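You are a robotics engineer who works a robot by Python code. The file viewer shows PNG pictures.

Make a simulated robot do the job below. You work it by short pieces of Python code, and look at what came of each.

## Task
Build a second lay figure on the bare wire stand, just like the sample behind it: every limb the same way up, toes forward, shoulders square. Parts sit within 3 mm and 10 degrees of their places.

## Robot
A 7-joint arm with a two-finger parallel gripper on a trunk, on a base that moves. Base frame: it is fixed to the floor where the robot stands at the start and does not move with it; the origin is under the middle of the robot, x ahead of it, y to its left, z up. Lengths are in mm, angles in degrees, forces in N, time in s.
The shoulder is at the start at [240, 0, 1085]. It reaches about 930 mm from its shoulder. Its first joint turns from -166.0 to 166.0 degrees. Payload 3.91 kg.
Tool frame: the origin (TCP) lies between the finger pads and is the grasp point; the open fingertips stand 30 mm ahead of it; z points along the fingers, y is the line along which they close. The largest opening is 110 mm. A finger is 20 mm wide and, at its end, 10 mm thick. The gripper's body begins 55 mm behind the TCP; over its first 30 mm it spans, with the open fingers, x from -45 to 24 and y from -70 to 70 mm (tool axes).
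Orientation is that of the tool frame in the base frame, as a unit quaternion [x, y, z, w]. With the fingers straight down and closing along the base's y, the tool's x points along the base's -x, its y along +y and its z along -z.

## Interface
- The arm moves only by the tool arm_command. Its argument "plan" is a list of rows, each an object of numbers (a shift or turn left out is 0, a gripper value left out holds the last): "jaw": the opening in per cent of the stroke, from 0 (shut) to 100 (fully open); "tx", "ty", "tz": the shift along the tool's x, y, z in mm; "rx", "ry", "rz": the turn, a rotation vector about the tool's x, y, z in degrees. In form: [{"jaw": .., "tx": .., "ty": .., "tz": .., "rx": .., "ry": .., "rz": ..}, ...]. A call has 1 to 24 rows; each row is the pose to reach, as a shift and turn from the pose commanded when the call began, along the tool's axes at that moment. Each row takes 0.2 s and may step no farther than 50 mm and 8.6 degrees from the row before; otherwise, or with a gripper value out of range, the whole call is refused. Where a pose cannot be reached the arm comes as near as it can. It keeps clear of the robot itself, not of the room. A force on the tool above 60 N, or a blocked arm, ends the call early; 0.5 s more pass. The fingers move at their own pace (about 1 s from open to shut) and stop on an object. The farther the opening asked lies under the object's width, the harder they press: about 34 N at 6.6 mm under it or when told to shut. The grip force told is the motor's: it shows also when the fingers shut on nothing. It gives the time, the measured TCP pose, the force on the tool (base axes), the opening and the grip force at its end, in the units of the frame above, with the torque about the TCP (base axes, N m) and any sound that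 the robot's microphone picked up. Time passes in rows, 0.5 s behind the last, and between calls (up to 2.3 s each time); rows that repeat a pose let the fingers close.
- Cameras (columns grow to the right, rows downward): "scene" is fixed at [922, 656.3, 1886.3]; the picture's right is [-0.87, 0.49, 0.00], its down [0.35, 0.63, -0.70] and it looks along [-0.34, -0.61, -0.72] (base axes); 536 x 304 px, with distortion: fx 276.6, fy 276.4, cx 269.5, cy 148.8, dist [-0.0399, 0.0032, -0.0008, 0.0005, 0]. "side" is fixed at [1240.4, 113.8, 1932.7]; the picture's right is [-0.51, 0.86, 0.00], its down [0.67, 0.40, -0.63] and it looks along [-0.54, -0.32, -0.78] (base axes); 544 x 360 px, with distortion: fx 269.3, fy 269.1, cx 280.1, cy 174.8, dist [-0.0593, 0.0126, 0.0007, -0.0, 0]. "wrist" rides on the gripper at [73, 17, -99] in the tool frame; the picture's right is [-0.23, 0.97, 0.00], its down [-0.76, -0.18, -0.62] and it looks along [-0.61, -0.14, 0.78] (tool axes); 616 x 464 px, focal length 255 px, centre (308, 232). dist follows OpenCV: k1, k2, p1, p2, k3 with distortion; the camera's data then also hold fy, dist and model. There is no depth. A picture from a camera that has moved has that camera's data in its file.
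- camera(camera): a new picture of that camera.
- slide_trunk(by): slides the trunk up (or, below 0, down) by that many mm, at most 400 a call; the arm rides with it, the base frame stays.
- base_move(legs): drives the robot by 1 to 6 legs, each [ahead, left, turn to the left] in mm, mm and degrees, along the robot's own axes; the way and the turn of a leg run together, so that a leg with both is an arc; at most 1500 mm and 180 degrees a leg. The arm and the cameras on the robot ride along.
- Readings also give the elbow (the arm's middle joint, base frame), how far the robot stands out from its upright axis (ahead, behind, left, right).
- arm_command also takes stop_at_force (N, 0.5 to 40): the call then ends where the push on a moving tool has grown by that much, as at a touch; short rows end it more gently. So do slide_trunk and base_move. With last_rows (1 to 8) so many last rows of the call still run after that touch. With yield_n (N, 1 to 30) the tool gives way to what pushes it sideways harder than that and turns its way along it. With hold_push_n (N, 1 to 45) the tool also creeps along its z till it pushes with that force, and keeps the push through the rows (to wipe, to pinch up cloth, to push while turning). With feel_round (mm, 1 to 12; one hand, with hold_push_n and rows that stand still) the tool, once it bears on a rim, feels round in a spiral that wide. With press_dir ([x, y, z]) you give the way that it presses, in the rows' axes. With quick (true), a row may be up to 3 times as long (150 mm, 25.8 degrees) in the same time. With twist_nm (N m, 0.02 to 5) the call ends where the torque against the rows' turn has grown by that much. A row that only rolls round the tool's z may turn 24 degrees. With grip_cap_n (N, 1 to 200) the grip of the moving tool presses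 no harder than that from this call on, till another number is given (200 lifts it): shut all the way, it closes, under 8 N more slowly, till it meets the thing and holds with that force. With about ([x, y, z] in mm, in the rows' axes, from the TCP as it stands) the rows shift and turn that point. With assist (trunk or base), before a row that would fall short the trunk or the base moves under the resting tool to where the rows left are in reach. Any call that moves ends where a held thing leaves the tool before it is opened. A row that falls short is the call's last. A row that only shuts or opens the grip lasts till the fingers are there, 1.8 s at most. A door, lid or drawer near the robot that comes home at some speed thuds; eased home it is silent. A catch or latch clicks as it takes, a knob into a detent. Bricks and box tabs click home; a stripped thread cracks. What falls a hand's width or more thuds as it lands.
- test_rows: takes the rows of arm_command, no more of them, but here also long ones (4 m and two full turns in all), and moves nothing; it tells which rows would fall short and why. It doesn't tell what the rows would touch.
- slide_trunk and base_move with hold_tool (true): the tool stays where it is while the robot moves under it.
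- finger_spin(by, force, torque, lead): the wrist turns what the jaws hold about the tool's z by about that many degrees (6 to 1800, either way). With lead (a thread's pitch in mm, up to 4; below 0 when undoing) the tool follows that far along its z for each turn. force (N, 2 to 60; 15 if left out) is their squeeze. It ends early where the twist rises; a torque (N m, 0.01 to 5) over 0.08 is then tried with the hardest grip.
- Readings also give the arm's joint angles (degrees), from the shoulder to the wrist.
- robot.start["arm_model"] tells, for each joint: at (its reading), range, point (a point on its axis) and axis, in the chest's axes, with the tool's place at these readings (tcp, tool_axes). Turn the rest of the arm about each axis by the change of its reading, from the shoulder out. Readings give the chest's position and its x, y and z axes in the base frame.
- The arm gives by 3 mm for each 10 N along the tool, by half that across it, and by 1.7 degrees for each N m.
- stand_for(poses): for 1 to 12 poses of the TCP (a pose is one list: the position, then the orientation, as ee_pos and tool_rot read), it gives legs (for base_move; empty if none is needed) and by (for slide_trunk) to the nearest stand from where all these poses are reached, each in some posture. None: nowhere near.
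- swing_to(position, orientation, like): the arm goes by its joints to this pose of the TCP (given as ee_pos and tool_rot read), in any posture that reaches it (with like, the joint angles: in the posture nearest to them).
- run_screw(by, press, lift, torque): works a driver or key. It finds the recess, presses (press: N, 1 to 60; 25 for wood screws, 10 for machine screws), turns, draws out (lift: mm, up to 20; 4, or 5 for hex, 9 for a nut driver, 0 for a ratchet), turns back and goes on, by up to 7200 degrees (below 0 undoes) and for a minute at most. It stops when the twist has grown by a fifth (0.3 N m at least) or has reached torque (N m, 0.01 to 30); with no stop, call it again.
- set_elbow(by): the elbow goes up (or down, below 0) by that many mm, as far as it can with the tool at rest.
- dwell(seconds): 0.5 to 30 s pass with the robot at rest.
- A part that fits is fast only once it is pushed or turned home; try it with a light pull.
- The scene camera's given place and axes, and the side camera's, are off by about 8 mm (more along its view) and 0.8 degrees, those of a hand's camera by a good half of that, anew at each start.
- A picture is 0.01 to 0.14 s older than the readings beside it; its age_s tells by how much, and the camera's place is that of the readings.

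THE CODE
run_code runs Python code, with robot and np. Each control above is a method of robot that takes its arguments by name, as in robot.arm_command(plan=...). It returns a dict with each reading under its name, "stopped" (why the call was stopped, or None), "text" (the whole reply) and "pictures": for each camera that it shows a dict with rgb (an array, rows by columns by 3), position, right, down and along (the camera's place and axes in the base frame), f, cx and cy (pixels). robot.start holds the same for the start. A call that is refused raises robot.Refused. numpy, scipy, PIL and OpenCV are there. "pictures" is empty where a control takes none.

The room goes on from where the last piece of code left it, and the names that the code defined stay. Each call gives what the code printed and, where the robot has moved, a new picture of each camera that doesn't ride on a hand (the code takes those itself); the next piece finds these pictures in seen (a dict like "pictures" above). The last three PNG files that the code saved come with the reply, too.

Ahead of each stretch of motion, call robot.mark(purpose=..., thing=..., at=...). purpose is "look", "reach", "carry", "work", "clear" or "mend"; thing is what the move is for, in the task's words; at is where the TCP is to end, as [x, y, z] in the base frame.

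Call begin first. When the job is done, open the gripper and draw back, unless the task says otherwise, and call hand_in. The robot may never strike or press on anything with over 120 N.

Request:
begin()

```text
The code runs in /workdir/runs/start0.
clock: 0.0
ee_pos: [537.1, -140.9, 1247.3]
tool_rot: [0.0, 1.0, 0.0, 0.0]
wrist_force: [-1.3, -0.2, 0.0]
moment: [0.0, 0.02, 0.0]
grip_width: 110.0
finger_force: 0.0
joint angles: [-39.3, 118.6, 49.4, 105.2, 47.4, 115.2, 93.4]
elbow: [492.2, 170.0, 1277.9]
trunk travel left (down, up): [-600.0, 82.0]
robot x, y, heading: [0.3, -5.2, -0.2]
stands out: [588.0, 340.0, 340.0, 340.0]
chest position: [139.0, 0.2, 1085.0]
chest axes: [[1.0, 0.0, 0.0], [0.0, 1.0, 0.0], [0.0, 0.0, 1.0]]
at 0 s; pictures: scene, side
```

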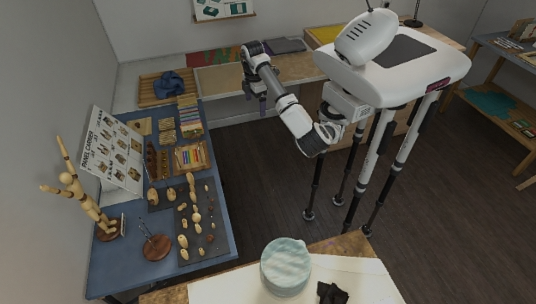

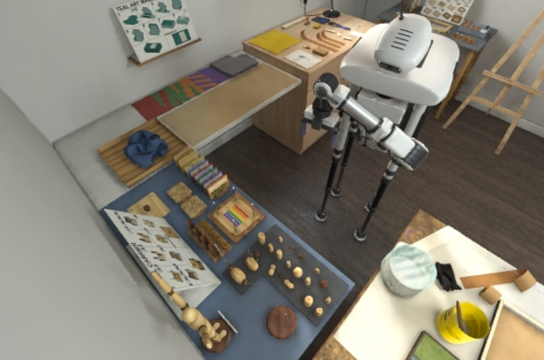

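```python
import cv2, json
from PIL import Image
print(robot.start.keys())
for k,v in robot.start.items():
    if k not in('pictures',): print(k, v)
for k,p in robot.start['pictures'].items():
    print(k,{a:b for a,b in p.items() if a!='rgb'})
def save(rgb,name,box=None,s=1):
    im=Image.fromarray(rgb)
    if box: im=im.crop(box)
    im=im.resize((int(im.width*s),int(im.height*s)),Image.BICUBIC)
    im.save(name)
P=robot.start['pictures']
save(P['scene']['rgb'],'a.png',(20,90,260,304),5)
save(P['side']['rgb'],'b.png',(120,180,370,360),5)
w=robot.camera(camera='wrist')
print(w['text'])
save(w['pictures']['wrist']['rgb'],'c.png',None,2)
```

```text
dict_keys(['stopped', 'text', 'clock', 'ee_pos', 'tool_rot', 'wrist_force', 'moment', 'grip_width', 'finger_force', 'joint angles', 'elbow', 'trunk travel left (down, up)', 'robot x, y, heading', 'stands out', 'chest position', 'chest axes', 'pictures', 'arm_model'])
stopped None
text clock: 0.0
ee_pos: [537.1, -140.9, 1247.3]
tool_rot: [0.0, 1.0, 0.0, 0.0]
wrist_force: [-1.3, -0.2, 0.0]
moment: [0.0, 0.02, 0.0]
grip_width: 110.0
finger_force: 0.0
joint angles: [-39.3, 118.6, 49.4, 105.2, 47.4, 115.2, 93.4]
elbow: [492.2, 170.0, 1277.9]
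trunk travel left (down, up): [-600.0, 82.0]
robot x, y, heading: [0.3, -5.2, -0.2]
stands out: [588.0, 340.0, 340.0, 340.0]
chest position: [139.0, 0.2, 1085.0]
chest axes: [[1.0, 0.0, 0.0], [0.0, 1.0, 0.0], [0.0, 0.0, 1.0]]
clock 0.0
ee_pos [537.1, -140.9, 1247.3]
tool_rot [0.0, 1.0, 0.0, 0.0]
wrist_force [-1.3, -0.2, 0.0]
moment [0.0, 0.02, 0.0]
grip_width 110.0
finger_force 0.0
joint angles [-39.3, 118.6, 49.4, 105.2, 47.4, 115.2, 93.4]
elbow [492.2, 170.0, 1277.9]
trunk travel left (down, up) [-600.0, 82.0]
robot x, y, heading [0.3, -5.2, -0.2]
stands out [588.0, 340.0, 340.0, 340.0]
chest position [139.0, 0.2, 1085.0]
chest axes [[1.0, 0.0, 0.0], [0.0, 1.0, 0.0], [0.0, 0.0, 1.0]]
arm_model {'at': [-39.33, 118.63, 49.36, 105.25, 47.4, 115.16, 93.35], 'range': [[-164.0, 164.0], [-66.0, 124.0], [-147.0, 147.0], [2.0, 147.0], [-164.0, 164.0], [-115.0, 115.0], [-172.0, 172.0]], 'point': [[100.0, 0.0, 100.0], [100.0, 0.0, 0.0], [173.3, 60.1, 51.7], [352.9, 172.6, 192.7], [384.3, 80.2, 263.3], [397.1, -141.0, 367.4], [397.1, -141.0, 297.4]], 'axis': [[0.0, 0.0, -1.0], [0.6337, -0.7735, 0.0], [0.679, 0.5563, 0.4791], [0.694, -0.2734, -0.6661], [0.0525, -0.9034, 0.4255], [0.9983, 0.058, 0.0], [0.0, -0.0004, -1.0]], 'slides': [False, False, False, False, False, False, False], 'tcp': [397.1, -141.1, 162.4], 'tool_axes': [[-1.0, 0.0004, 0.0], [0.0004, 1.0, -0.0004], [0.0, -0.0004, -1.0]]}
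scene {'position': array([ 922. ,  656.3, 1886.3]), 'right': array([-0.8737,  0.4865,  0.    ]), 'down': array([ 0.3491,  0.627 , -0.6964]), 'along': array([-0.3388, -0.6084, -0.7176]), 'f': 276.6, 'cx': 269.5, 'cy': 148.8, 'fy': 276.4, 'dist': array([-0.0399,  0.0032, -0.0008,  0.0005,  0.    ]), 'model': 'radial', 'age_s': 0.109}
wrist {'position': array([ 463.1, -122.9, 1345.5]), 'right': array([ 2.271e-01,  9.738e-01, -1.000e-04]), 'down': array([ 0.7616, -0.1775,  0.6232]), 'along': array([ 0.6069, -0.1416, -0.7821]), 'f': 254.8, 'cx': 308.0, 'cy': 232.0, 'age_s': 0.131}
side {'position': array([1240.4,  113.8, 1932.7]), 'right': array([-0.5099,  0.8602,  0.    ]), 'down': array([ 0.669 ,  0.3965, -0.6287]), 'along': array([-0.5408, -0.3206, -0.7777]), 'f': 269.3, 'cx': 280.1, 'cy': 174.8, 'fy': 269.1, 'dist': array([-0.0593,  0.0126,  0.0007, -0.    ,  0.    ]), 'model': 'radial', 'age_s': 0.131}
taken
at 0 s; pictures: a.png, b.png, c.png
```

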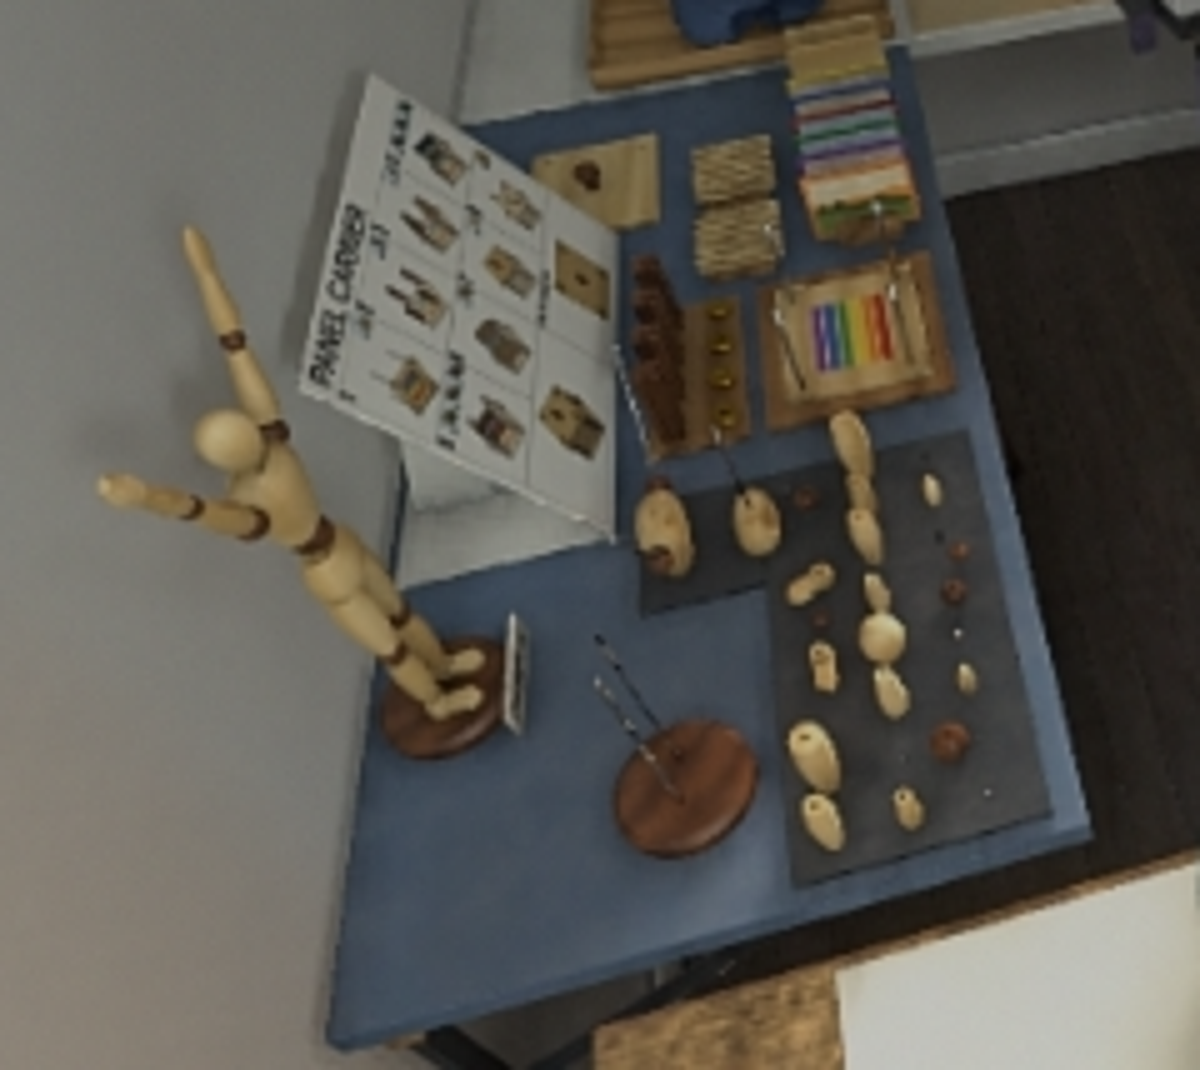

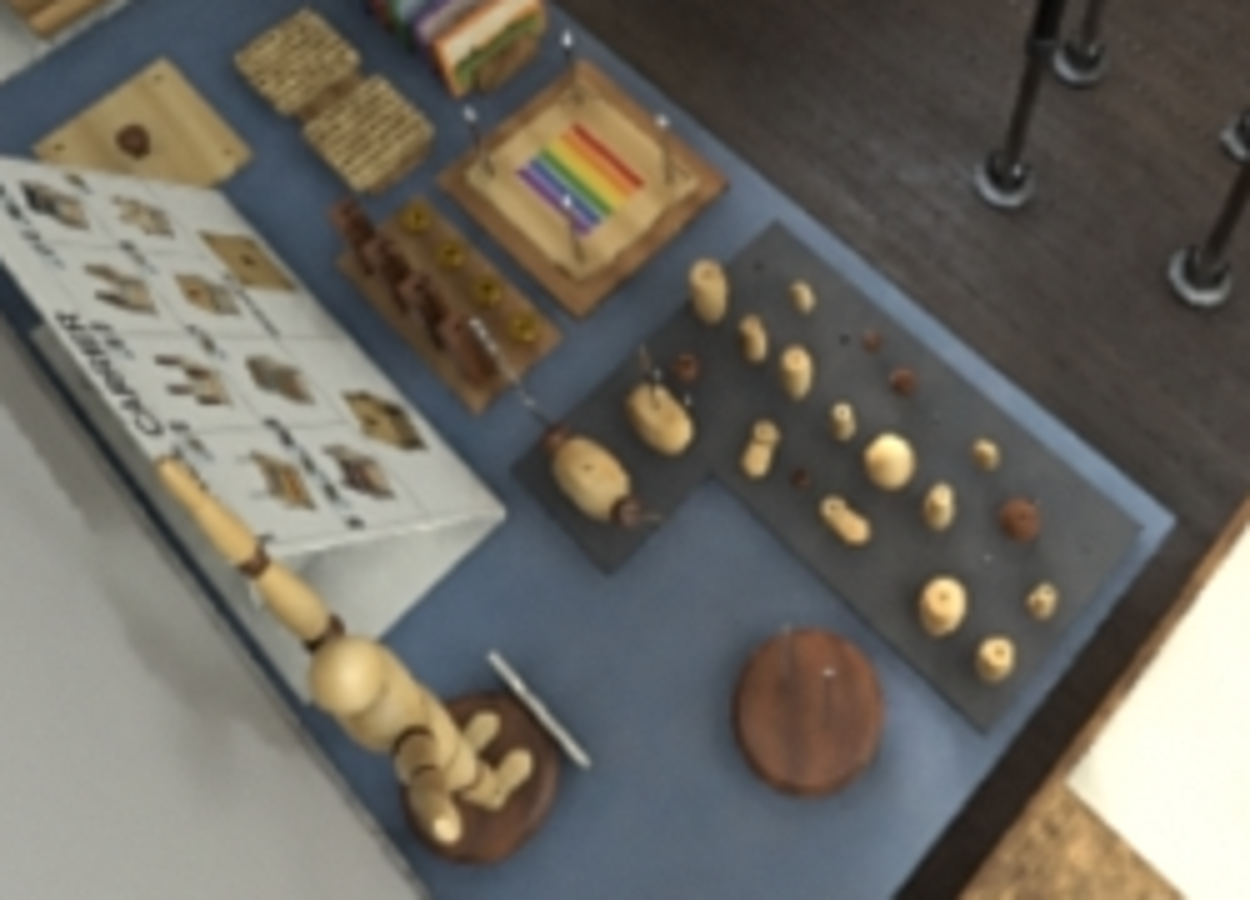

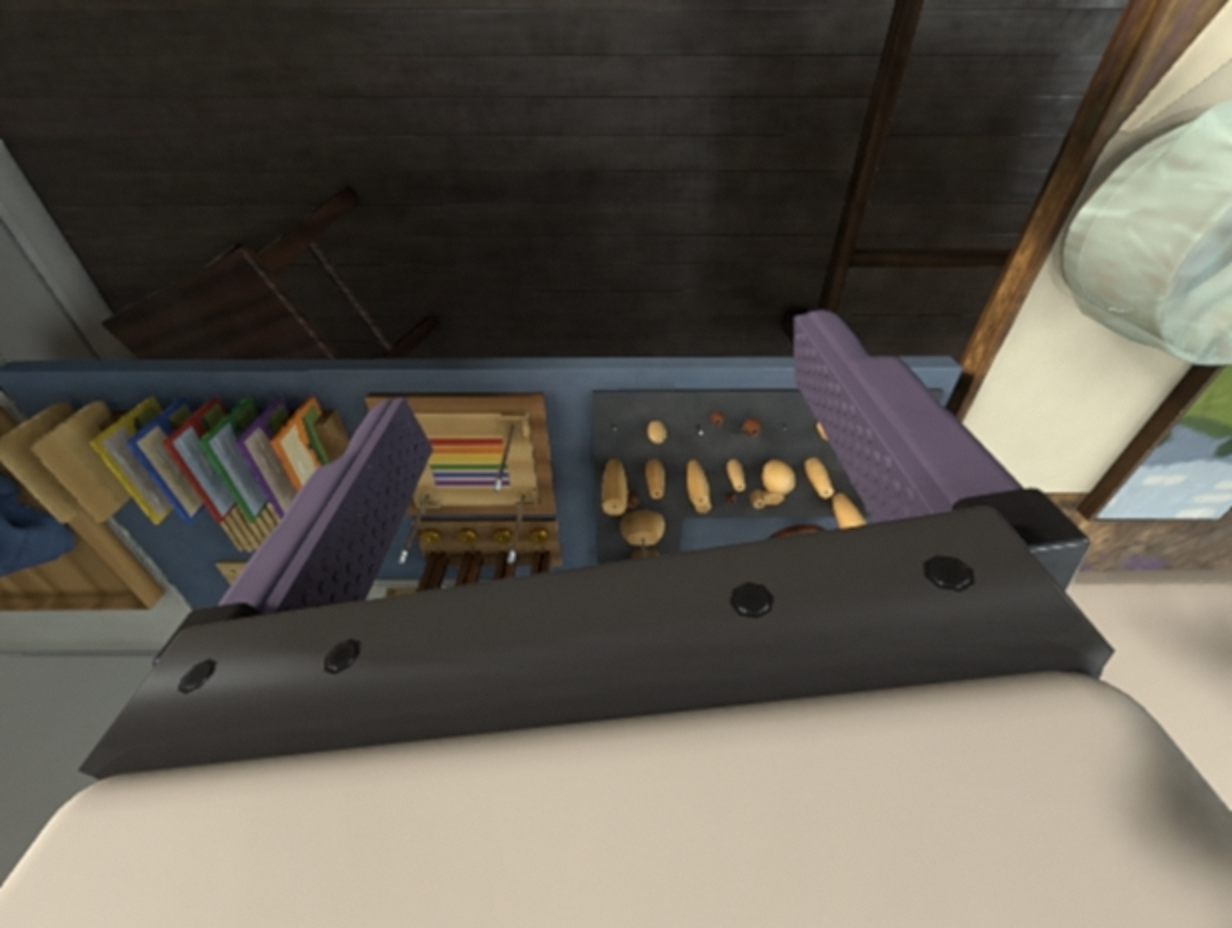

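```python
from scipy.spatial.transform import Rotation as Rot
from scipy.optimize import least_squares
def Kof(c): return np.array([[c['f'],0,c['cx']],[0,c.get('fy',c['f']),c['cy']],[0,0,1.]])
def Rof(c):
    R=np.array([c['right'],c['down'],c['along']]); u,s,vt=np.linalg.svd(R); return u@vt
def ray(c,uv):
    d=c.get('dist',np.zeros(5))
    p=cv2.undistortPoints(np.array([[uv]],float),Kof(c),np.array(d,float))[0,0]
    v=Rof(c).T@np.array([p[0],p[1],1]); return np.array(c['position'],float),v/np.linalg.norm(v)
def proj(c,X):
    X=np.atleast_2d(np.array(X,float))
    Xc=(X-c['position'])@Rof(c).T
    p,_=cv2.projectPoints(Xc,np.zeros(3),np.zeros(3),Kof(c),np.array(c.get('dist',np.zeros(5)),float))
    return p[:,0,:].squeeze()
def tri(obs):
    A=np.zeros((3,3));b=np.zeros(3);rs=[ray(c,uv) for c,uv in obs]
    for o,d in rs:
        M=np.eye(3)-np.outer(d,d);A+=M;b+=M@o
    X=np.linalg.solve(A,b)
    return X,[round(float(np.linalg.norm(np.cross(X-o,d))),1) for o,d in rs]
def onz(c,uv,z):
    o,d=ray(c,uv); return o+d*(z-o[2])/d[2]
np.set_printoptions(precision=1,suppress=True)
S=P['scene'];D=P['side'];W0=w['pictures']['wrist']
sa=lambda x,y:((x+.5)/5-.5+20,(y+.5)/5-.5+90)
sb=lambda x,y:((x+.5)/5-.5+120,(y+.5)/5-.5+180)
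sc=lambda x,y:((x+.5)/2-.5,(y+.5)/2-.5)
pts={'matFL':((968,430),(778,220),(594,391)),'matFR':((1052,815),(1142,526),None),'matBR':((793,886),(985,733),None),'matBL':((641,614),(608,573),None),
'tableFR':((1090,830),(1174,520),(953,358)),'head':((882,636),(889,461),(778,477)),'standc':((686,785),(808,712),None),'wire1':((598,637),(787,628),None),'wire2':((597,680),(829,671),None),
'samplehead':((228,440),(350,677),None),'samplehandA':((190,232),(165,462),None),'samplehandB':((105,487),(447,828),None),'waistball':((950,741),(1019,519),None),'ball2':((953,590),(902,380),(751,427)),
'chest':((664,530),(590,475),None),'pelvis':((757,520),(660,418),(642,526)),'samplebase':((450,697),(480,777),None)}
for k,(a,b,c) in pts.items():
    o=[(S,sa(*a)),(D,sb(*b))]
    if c:o.append((W0,sc(*c)))
    print(k,*tri(o))
```

```text
matFL [ 745.7 -211.   839.4] [8.1, 7.4, 4.2]
matFR [831.  182.9 841. ] [5.6, 5.6]
matBR [1025.5  140.4  840. ] [4.5, 4.5]
matBL [1073.9 -161.1  832.9] [6.5, 6.5]
tableFR [807.8 197.7 816.1] [5.2, 9.6, 8.0]
head [896.3 -16.2 867. ] [5.7, 6.5, 5.5]
standc [1077.9   22.1  840.3] [3.8, 3.8]
wire1 [1074.9    4.5 1040.4] [4.8, 4.8]
wire2 [1082.6   38.9 1040.8] [4.2, 4.2]
samplehead [1238.1 -157.  1180.9] [5.2, 5.2]
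samplehandA [1214.9 -268.8 1269.8] [7.5, 7.5]
samplehandB [1261.8  -49.  1271.3] [4.3, 4.3]
waistball [879.9  96.1 857.9] [4.6, 4.6]
ball2 [826.2 -41.  850.7] [6.3, 7.0, 5.4]
chest [1029.4 -203.5  878.5] [7.8, 7.8]
pelvis [ 956.  -196.4  852.2] [7.2, 6.7, 6.4]
samplebase [1236.8 -159.1  829.1] [5.5, 5.5]
at 0 s; pictures: none, as the robot has not moved
```

```python
save(S['rgb'],'a.png',None,3)
save(D['rgb'],'b.png',None,3)
save(W0['rgb'],'c.png',(280,180,440,300),8)
for k,(a,b) in {'lefttable corner':((360,230),(420,210)),'bowl':((286,262),(409,264)),'leg1':((308,215),(321,217)),'leg2':((336,198),(335,193))}.items():
    print(k,*tri([(S,a),(D,b)]))
import inspect
print([m for m in dir(robot) if not m.startswith('_')])
```

```text
lefttable corner [318.8 353.9 827.6] [3.3, 3.3]
bowl [682.7 350.3 940.1] [7.5, 7.5]
leg1 [ 131.3 -160.7   34.7] [2.3, 2.3]
leg2 [-118.8 -154.3   79.8] [4.0, 4.0]
['Refused', 'start']
at 0 s; pictures: a.png, b.png, c.png
```

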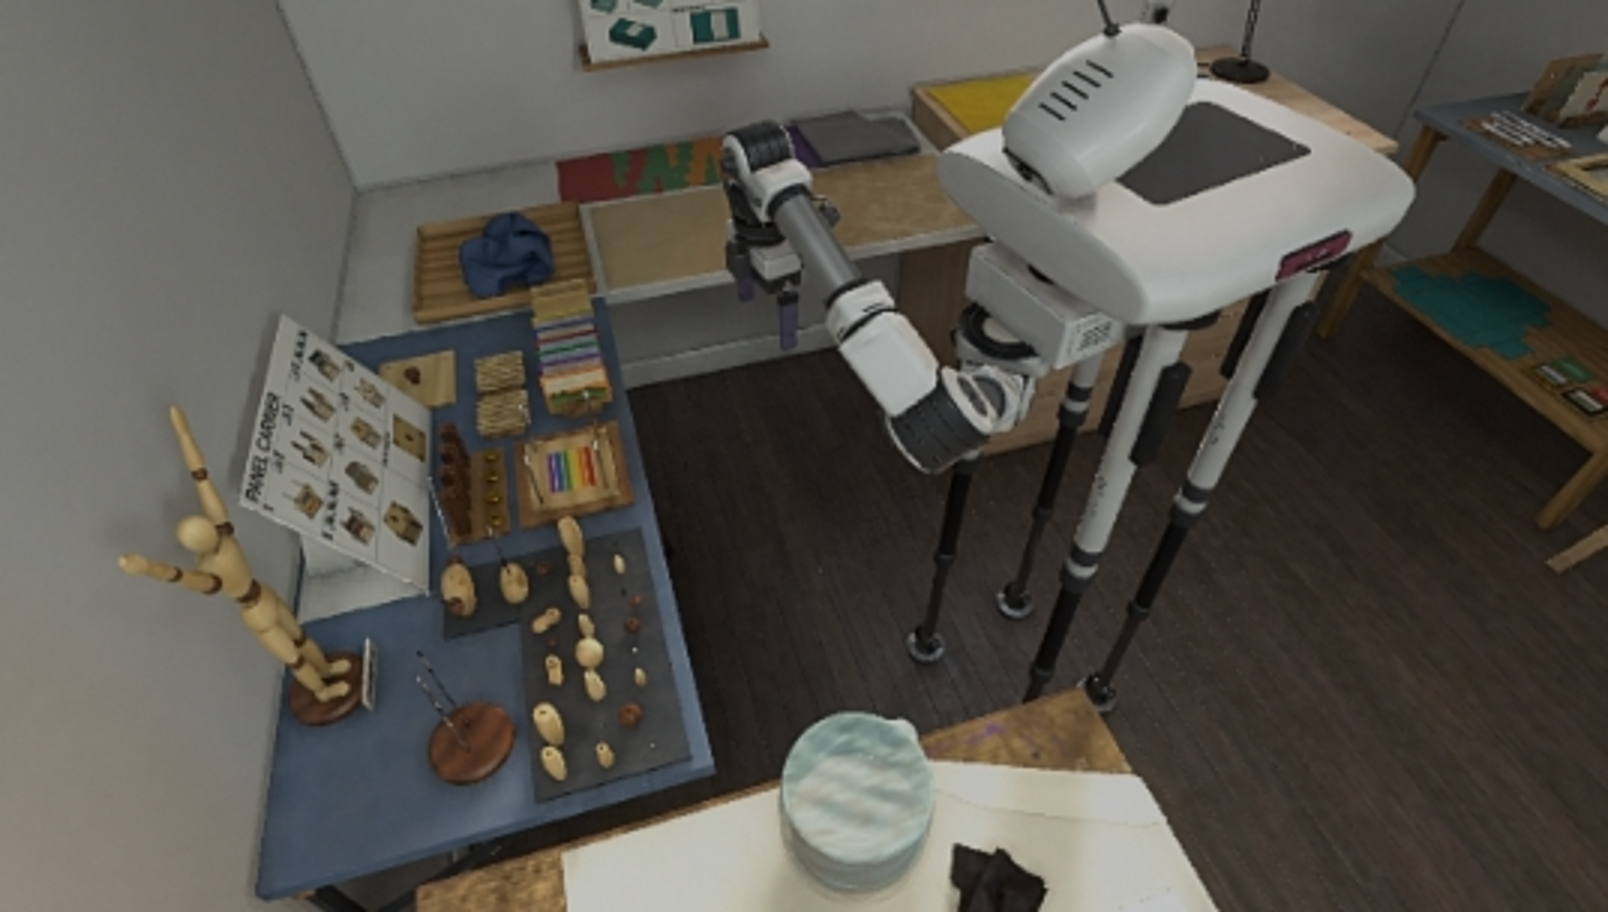

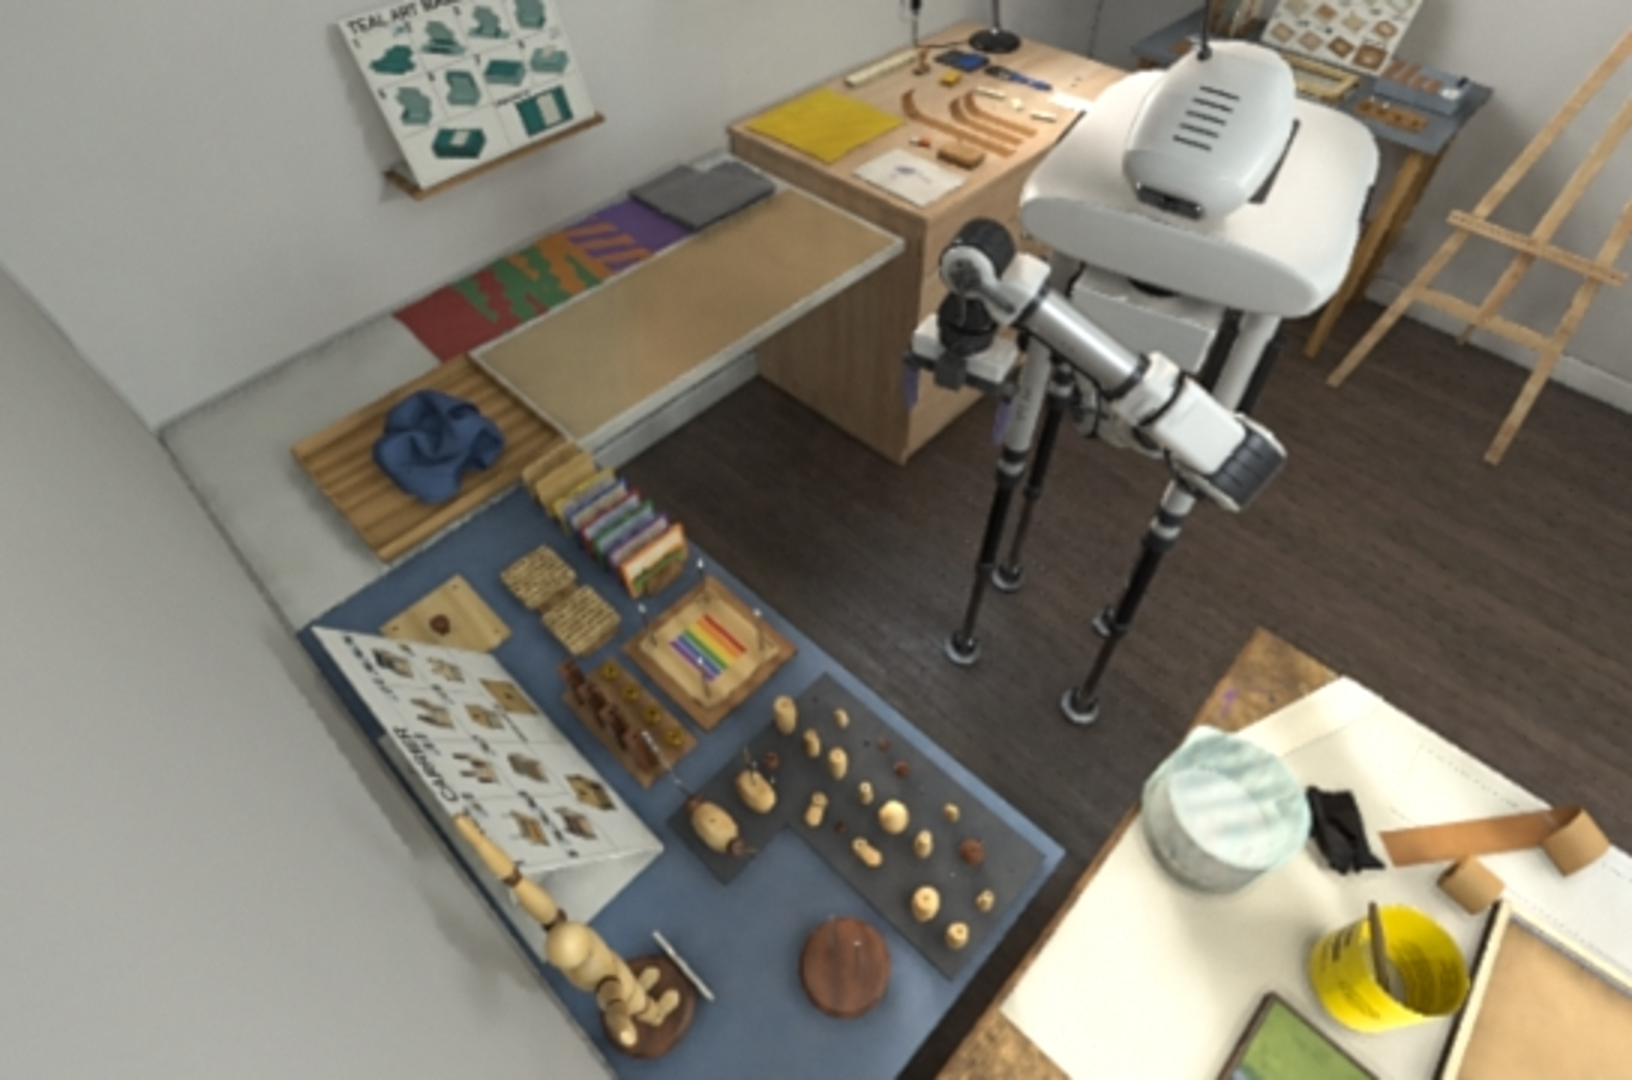

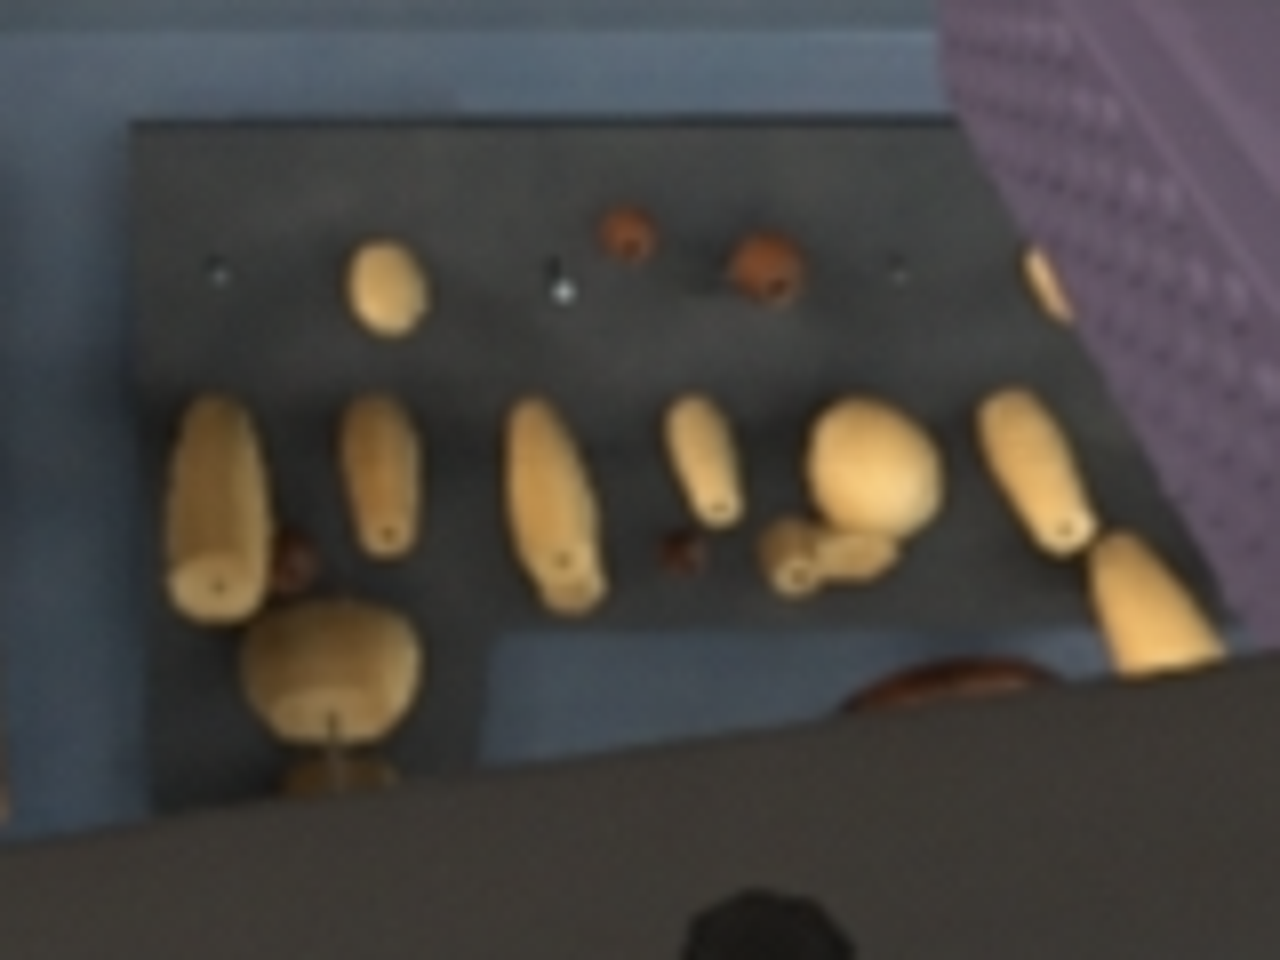

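```python
AM=robot.start['arm_model']
q0=np.array(AM['at']);AP=np.array(AM['point']);AX=np.array(AM['axis']);AX/=np.linalg.norm(AX,axis=1)[:,None]
QR=np.array(AM['range'])
T0=np.array(AM['tcp']);R0=np.array(AM['tool_axes']).T
def fk(q,chest=np.array([139,0.2,1085.]),Rc=np.eye(3),full=False):
    R=np.eye(3);t=np.zeros(3);pts=[];axs=[]
    for i in range(7):
        pts.append(R@AP[i]+t);axs.append(R@AX[i])
        Ri=Rot.from_rotvec(AX[i]*np.radians(q[i]-q0[i])).as_matrix()
        t=t+R@(AP[i]-Ri@AP[i]);R=R@Ri
    p=Rc@(R@T0+t)+chest;Rt=Rc@R@R0
    if full: return p,Rt,np.array(pts)@Rc.T+chest,np.array(axs)@Rc.T
    return p,Rt
def ik(p,R,qs,chest,Rc):
    def f(q):
        pp,RR=fk(q,chest,Rc)
        return np.r_[pp-p,300*Rot.from_matrix(RR@R.T).as_rotvec(),0.01*(q-qs)]
    r=least_squares(f,np.clip(qs,QR[:,0]+1,QR[:,1]-1),bounds=(QR[:,0],QR[:,1]))
    return r.x,np.linalg.norm(r.fun[:6])
TH=np.radians(-12.3)
U=np.array([np.cos(TH),np.sin(TH),0]);V=np.array([-np.sin(TH),np.cos(TH),0]);Z=np.array([0,0,1.])
def B(u,v,z): return u*U+v*V+z*Z
def UV(p): p=np.array(p); return np.array([p@U,p@V,p@Z]).T
def toolR(tilt,yaw=0,roll=0):
    # tilt from straight down toward the heading; yaw of the heading from U; camera behind/on top
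    R=Rot.from_euler('z',np.degrees(TH)+yaw,degrees=True)*Rot.from_euler('y',-tilt,degrees=True)*Rot.from_quat([0,1,0,0])*Rot.from_euler('z',roll,degrees=True)
    return R.as_matrix()
print(toolR(60).round(2)*10)
print(fk(np.zeros(7),full=True))
for nm,X in {'stand':(1078,22,840),'chest':(1029,-203,878),'pelvis':(956,-196,852),'head':(896,-16,867),'sample':(1237,-159,829),'lt':(319,354,828),'bowl':(683,350,940)}.items(): print(nm,UV(X))
```

```text
[[-4.9  2.1  8.5]
 [ 1.1  9.8 -1.8]
 [-8.7  0.  -5. ]]
(array([239.1,   0.3, 160. ]), array([[-1., -0., -0.],
       [-0.,  1.,  0.],
       [ 0.,  0., -1.]]), array([[ 239. ,    0.2, 1185. ],
       [ 239. ,    0.2, 1085. ],
       [ 239. ,    0.2,  977. ],
       [ 274.3,    0.3,  724.9],
       [ 239. ,    0.3,  609.8],
       [ 239.1,    0.3,  365. ],
       [ 239.1,    0.3,  295. ]]), array([[ 0.,  0., -1.],
       [-0., -1.,  0.],
       [-0.,  0., -1.],
       [-0., -1., -0.],
       [-0.,  0., -1.],
       [ 0., -1., -0.],
       [-0.,  0., -1.]]))
stand [1048.6  251.1  840. ]
chest [1048.6   20.9  878. ]
pelvis [975.8  12.2 852. ]
head [878.8 175.2 867. ]
sample [1242.5  108.2  829. ]
lt [236.3 413.8 828. ]
bowl [592.8 487.5 940. ]
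at 0 s; pictures: none, as the robot has not moved
```

```python
def HR(tilt,yaw=0): return toolR(tilt,yaw,180)
def quat(R): return Rot.from_matrix(R).as_quat().tolist()
ch=np.array([139,0.2,1085.])+100*U
qs=np.array([-40,100,70,100,20,60,-80.])
for nm,p,R in [('look',B(900,150,1020),HR(45)),('row1a',B(810,30,855),HR(55)),('row1b',B(810,300,855),HR(55)),('row2',B(880,0,890),HR(60)),('standlow',B(1049,250,870),HR(60)),('standtop',B(1049,250,1100),HR(60)),('hand',B(1049,350,1330),HR(60)),('hand2',B(1049,150,1330),HR(60)),('chest',B(1049,20,880),HR(45))]:
    q,e=ik(p,R,qs,ch,np.eye(3)); pts=fk(q,ch,np.eye(3),True)[2]
    print(nm,q,round(e,1),'elbow',UV(pts[3]))
print(robot.stand_for(poses=[list(B(810,30,855))+quat(HR(55)),list(B(1049,350,1330))+quat(HR(60)),list(B(1049,250,870))+quat(HR(70))]))
```

```text
look [-60.5 113.7  92.2 116.2 107.9  47.8 -59.5] 0.0 elbow [ 464.8  356.2 1228.4]
row1a [-51.7  87.9 110.6 137.1 163.8  71.  -92. ] 0.0 elbow [ 520.9  359.5 1059.3]
row1b [-89.1  79.1 102.2 121.8 136.6  36.8 -38.8] 0.0 elbow [ 297.4  403.2 1009.9]
row2 [-42.3  90.8 106.  127.1 161.8  69.3 -93.7] 0.0 elbow [ 570.   324.8 1080.4]
standlow [-50.3  81.4  97.   83.4 137.9  30.2 -47.4] 0.0 elbow [ 528.3  350.4 1026.8]
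standtop [-49.8 114.5 100.4  83.1  97.   28.6 -38.2] 0.0 elbow [ 519.   326.7 1228.3]
hand [-37.5 121.   89.7  35.9  60.7  55.6  10.5] 0.0 elbow [ 559.6  263.7 1270.8]
hand2 [-36.5 124.   81.9  64.   85.5  55.2 -26.4] 0.0 elbow [ 554.5  250.7 1290.5]
chest [-24.7 100.  110.1  86.  122.8  45.5 -70.3] 0.0 elbow [ 638.4  239.2 1135.3]
{'stopped': None, 'text': 'legs: [[150.0, 75.0, 0.0]]\nby: 0.0', 'legs': [[150.0, 75.0, 0.0]], 'by': 0.0, 'pictures': {}}
at 0 s; pictures: scene, side
```

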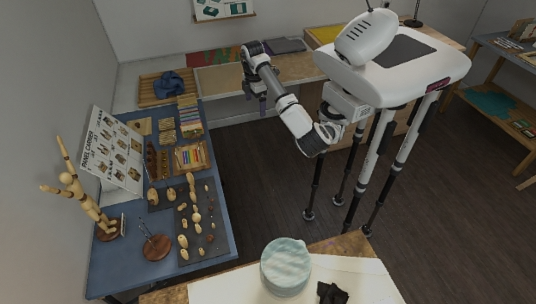

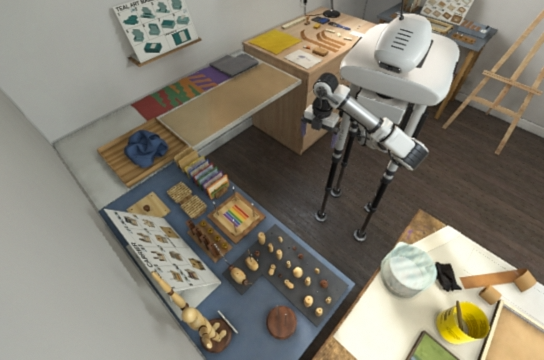

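```python
ST={}
def upd(r):
    global ST
    ST=r
    return r
def show(r):
    print('t',r['clock'],'stop',r['stopped'],'uvz',UV(r['ee_pos']),'F',np.array(r['wrist_force']),'M',r['moment'],'grip',r['grip_width'],r['finger_force'],'q',np.array(r['joint angles']),'elbow',UV(r['elbow']),'chest',r['chest position'])
    ex=[l for l in r['text'].split('\n') if not l.startswith(('clock','ee_pos','tool_rot','wrist_force','moment','grip_width','finger_force','joint angles','elbow','trunk travel','robot x','stands out','chest'))]
    if ex: print('   ',ex)
pl=B(880,150,1030);Rl=HR(45)
robot.mark(purpose='look',thing='parts on the mat and the wire stand',at=pl.tolist())
r=upd(robot.base_move(legs=[[119,-16,0]]));show(r)
ch=np.array(r['chest position']);Rc=np.array(r['chest axes']).T
print(r['robot x, y, heading'],r['chest axes'])
q,e=ik(pl,Rl,np.array([-55,115,85,115,100,55,-60.]),ch,Rc);print(q,e)
r=upd(robot.swing_to(position=pl.tolist(),orientation=quat(Rl),like=q.tolist()));show(r)
IM={}
def snap(name):
    c=robot.camera(camera='wrist')['pictures']['wrist']
    c=dict(c);c['ee']=np.array(ST['ee_pos']);c['Rt']=Rot.from_quat(ST['tool_rot']).as_matrix();c['gw']=ST['grip_width']
    IM[name]=c;return c
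c=snap('look1')
Image.fromarray(c['rgb']).resize((1848,1392),Image.BICUBIC).save('a.png')
```

```text
t 1.5 stop None uvz [ 674.7  -14.3 1246.3] F [ 0.3  0.6 -0.3] M [0.01, 0.02, 0.0] grip 110.0 0.0 q [-39.3 118.6  49.4 105.3  47.4 115.2  93.3] elbow [ 564.9  280.7 1277.5] chest [259.0, -15.9, 1083.7]
[115.9, -17.5, 0.1] [[1.0, -0.0001, -0.0006], [0.0001, 1.0, 0.0], [0.0006, 0.0, 1.0]]
[-65.6 112.5  86.7 123.7 108.4  52.1 -61.6] 0.0006216176416749975
t 5.1 stop None uvz [ 880.2  150.7 1030.7] F [-0.4  0.3  0. ] M [-0.02, 0.0, -0.01] grip 110.0 0.1 q [-65.4 111.2  86.  123.7 108.8  53.5 -61. ] elbow [ 460.5  381.8 1218.2] chest [259.1, -17.1, 1084.1]
at 5 s; pictures: scene, side, a.png
```

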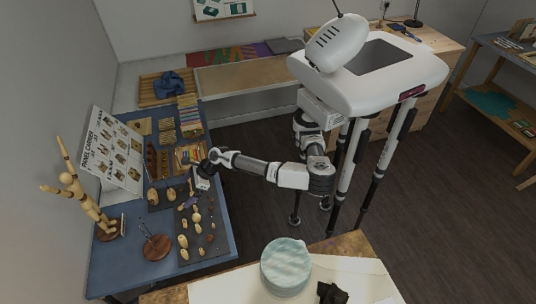

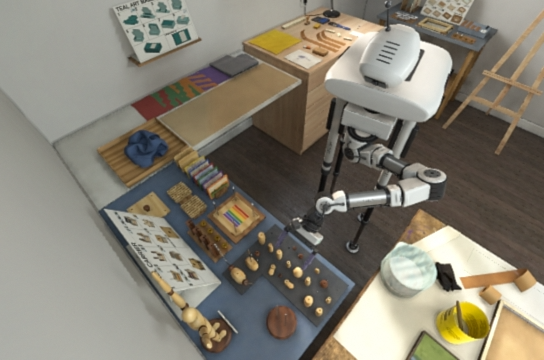

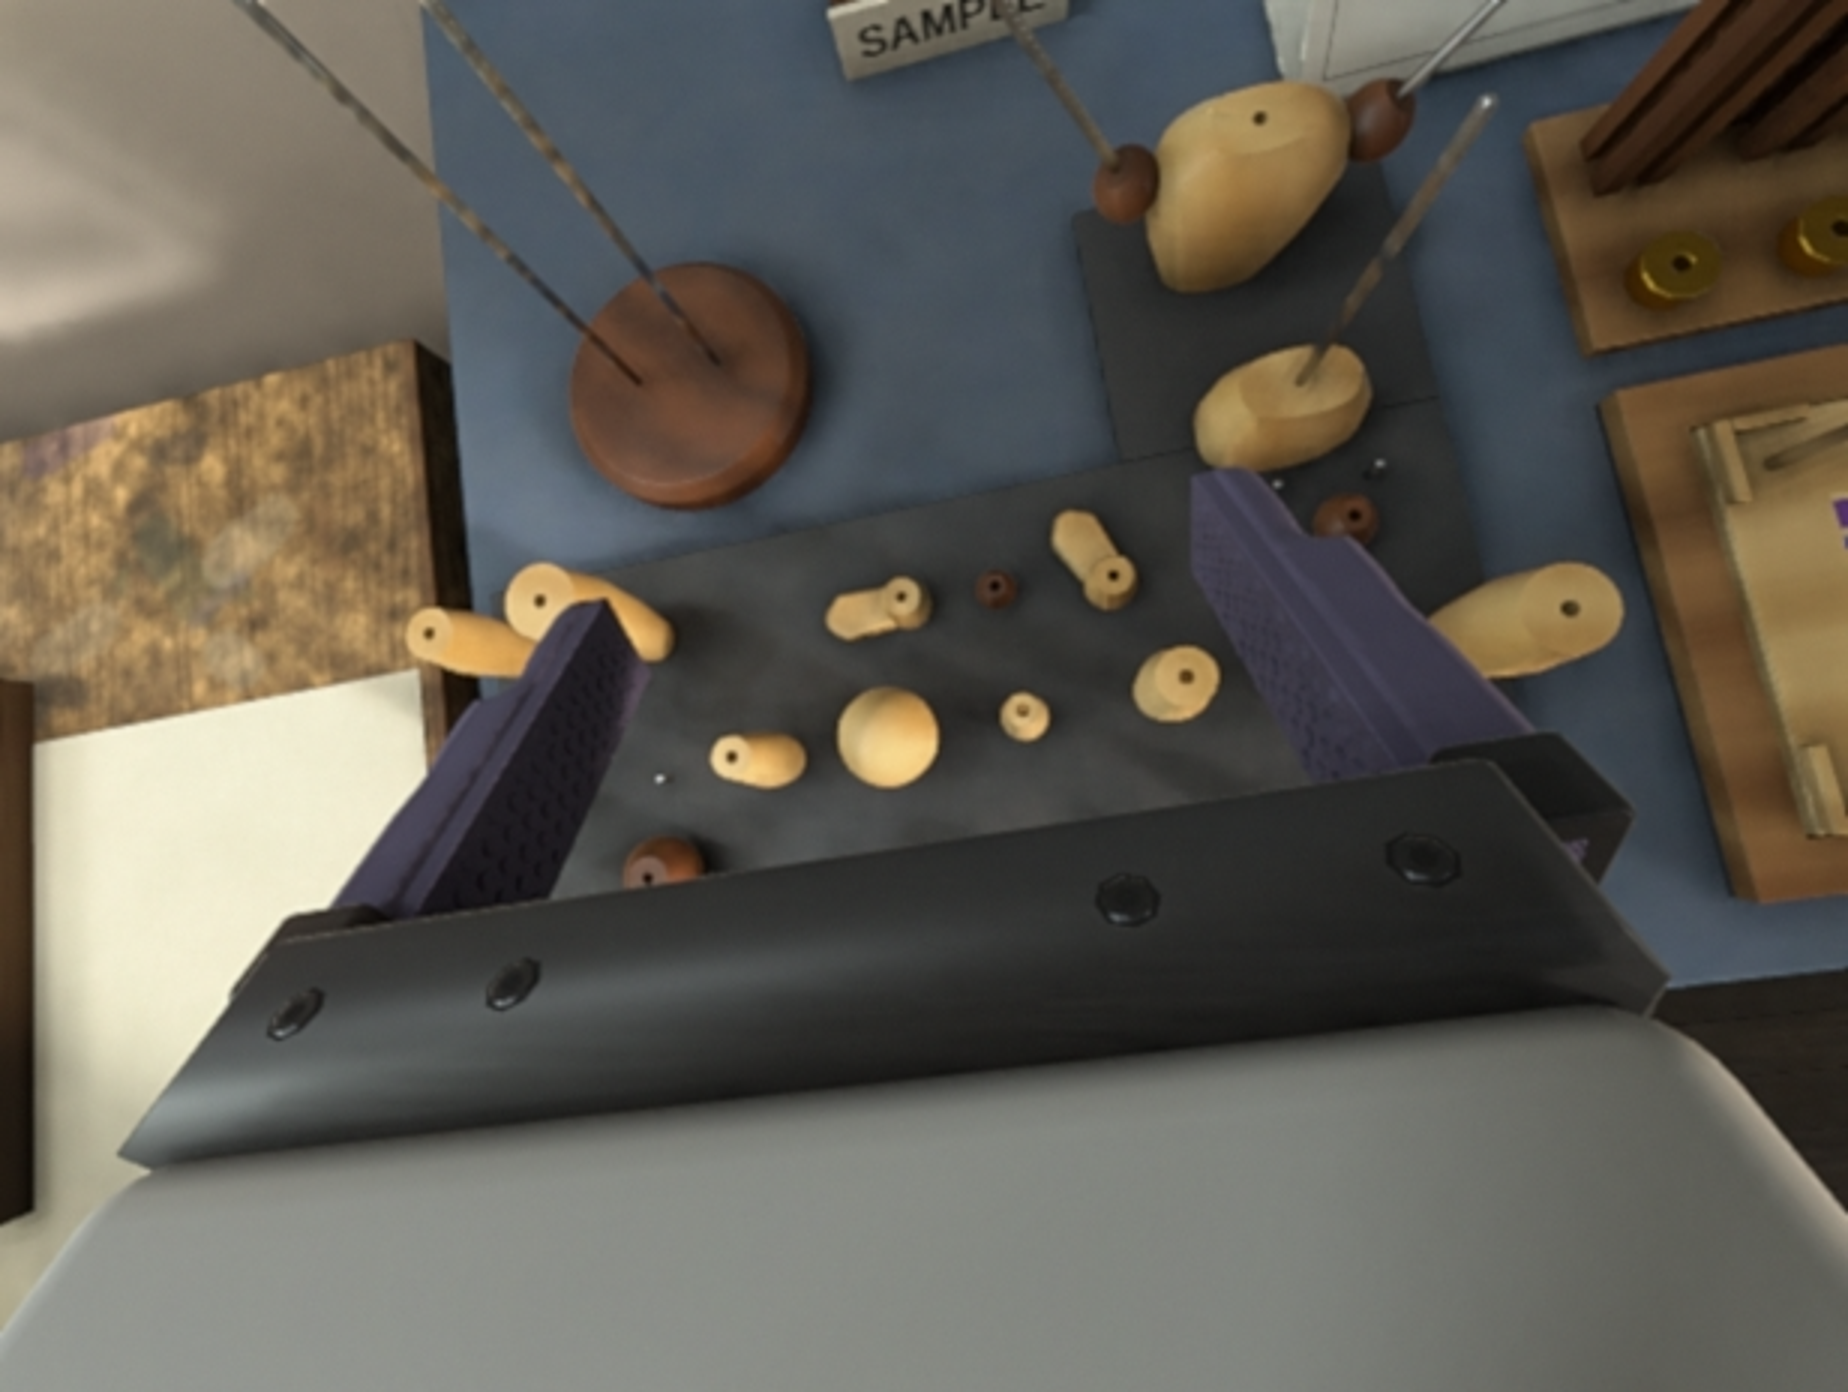

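```python
L1=IM['look1']
def crop(c,box,s,name,marks=None,gamma=1.0):
    rgb=c['rgb'] if isinstance(c,dict) else c
    if gamma!=1: rgb=(255*(rgb/255.)**gamma).astype(np.uint8)
    x0,y0,x1,y1=[int(b) for b in box]
    im=Image.fromarray(rgb).crop((x0,y0,x1,y1)).resize(((x1-x0)*s,(y1-y0)*s),Image.BICUBIC)
    a=np.array(im)
    step=10 if s>=6 else 20 if s>=3 else 50
    for x in range((x0//step+1)*step,x1,step):
        X=int((x-x0+.5)*s);cv2.line(a,(X,0),(X,8),(255,255,0),1);cv2.putText(a,str(x),(X-12,20),0,0.4,(255,255,0),1)
    for y in range((y0//step+1)*step,y1,step):
        Y=int((y-y0+.5)*s);cv2.line(a,(0,Y),(8,Y),(255,255,0),1);cv2.putText(a,str(y),(10,Y+4),0,0.4,(255,255,0),1)
    if marks is not None:
        for m in np.atleast_2d(marks):
            if np.all(np.abs(m)<5000): cv2.circle(a,(int((m[0]-x0+.5)*s),int((m[1]-y0+.5)*s)),2,(255,0,0),-1)
    Image.fromarray(a).save(name)
s3=lambda x,y:((x+.5)/3-.5,(y+.5)/3-.5)
s8=lambda x,y:((x+.5)/8-.5+280,(y+.5)/8-.5+180)
rough={'thighA':((1571,607),(219,586)),'shinA':((1186,677),(563,560)),'foreA':((1023,711),(719,508)),'upperB':((731,757),(1068,528)),'footB':((902,596),(798,575)),'elbowB':((995,585),(688,560)),'head':((888,737),(875,468))}
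for k,(a,b) in rough.items():
    X,e=tri([(L1,s3(*a)),(W0,s8(*b))]);print(k,UV(X),e)
for k,a,z in [('footA',(1113,576),862),('toeA',(1070,512),840),('toeB',(826,620),840),('w1',(718,364),845),('w2',(640,384),845),('kneeA',(1355,515),850),('thighB',(540,600),920),('shinB',(428,633),905),('waist',(648,878),855),('pin',(660,778),845),('pin',(1278,485),845),('pin',(1380,465),845),('pelv',(1300,384),875),('chest',(1260,118),915)]:
    print(k,UV(onz(L1,s3(*a),z)))
crop(L1,(260,140,480,270),7,'a.png',gamma=0.8)
crop(L1,(330,0,520,170),7,'b.png',gamma=0.8)
crop(seen['scene'],(30,120,140,250),10,'c.png',gamma=0.8)
```

```text
thighA [887.3 -27.1 906.5] [3.9, 3.9]
shinA [888.6  78.4 895.1] [6.6, 6.6]
foreA [888.7 131.  873.6] [8.2, 8.2]
upperB [887.3 233.6 891.5] [9.7, 9.7]
footB [948.1 172.4 841.2] [8.7, 8.7]
elbowB [947.2 135.  833. ] [7.3, 7.3]
head [888.5 183.8 857.8] [9.1, 9.1]
footA [931.3  96.7 862. ]
toeA [966.6 105.9 840. ]
toeB [942.2 215.2 840. ]
w1 [1066.2  245.7  845. ]
w2 [1066.2  283.8  845. ]
kneeA [939.    3.7 850. ]
thighB [948.4 292.8 920. ]
shinB [950.7 349.7 905. ]
waist [846.6 301.9 855. ]
pin [887.1 296.8 845. ]
pin [958.1  26.2 845. ]
pin [957.6 -11.3 845. ]
pelv [983.4  21.8 875. ]
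chest [1055.3   31.1  915. ]
at 5 s; pictures: a.png, b.png, c.png
```

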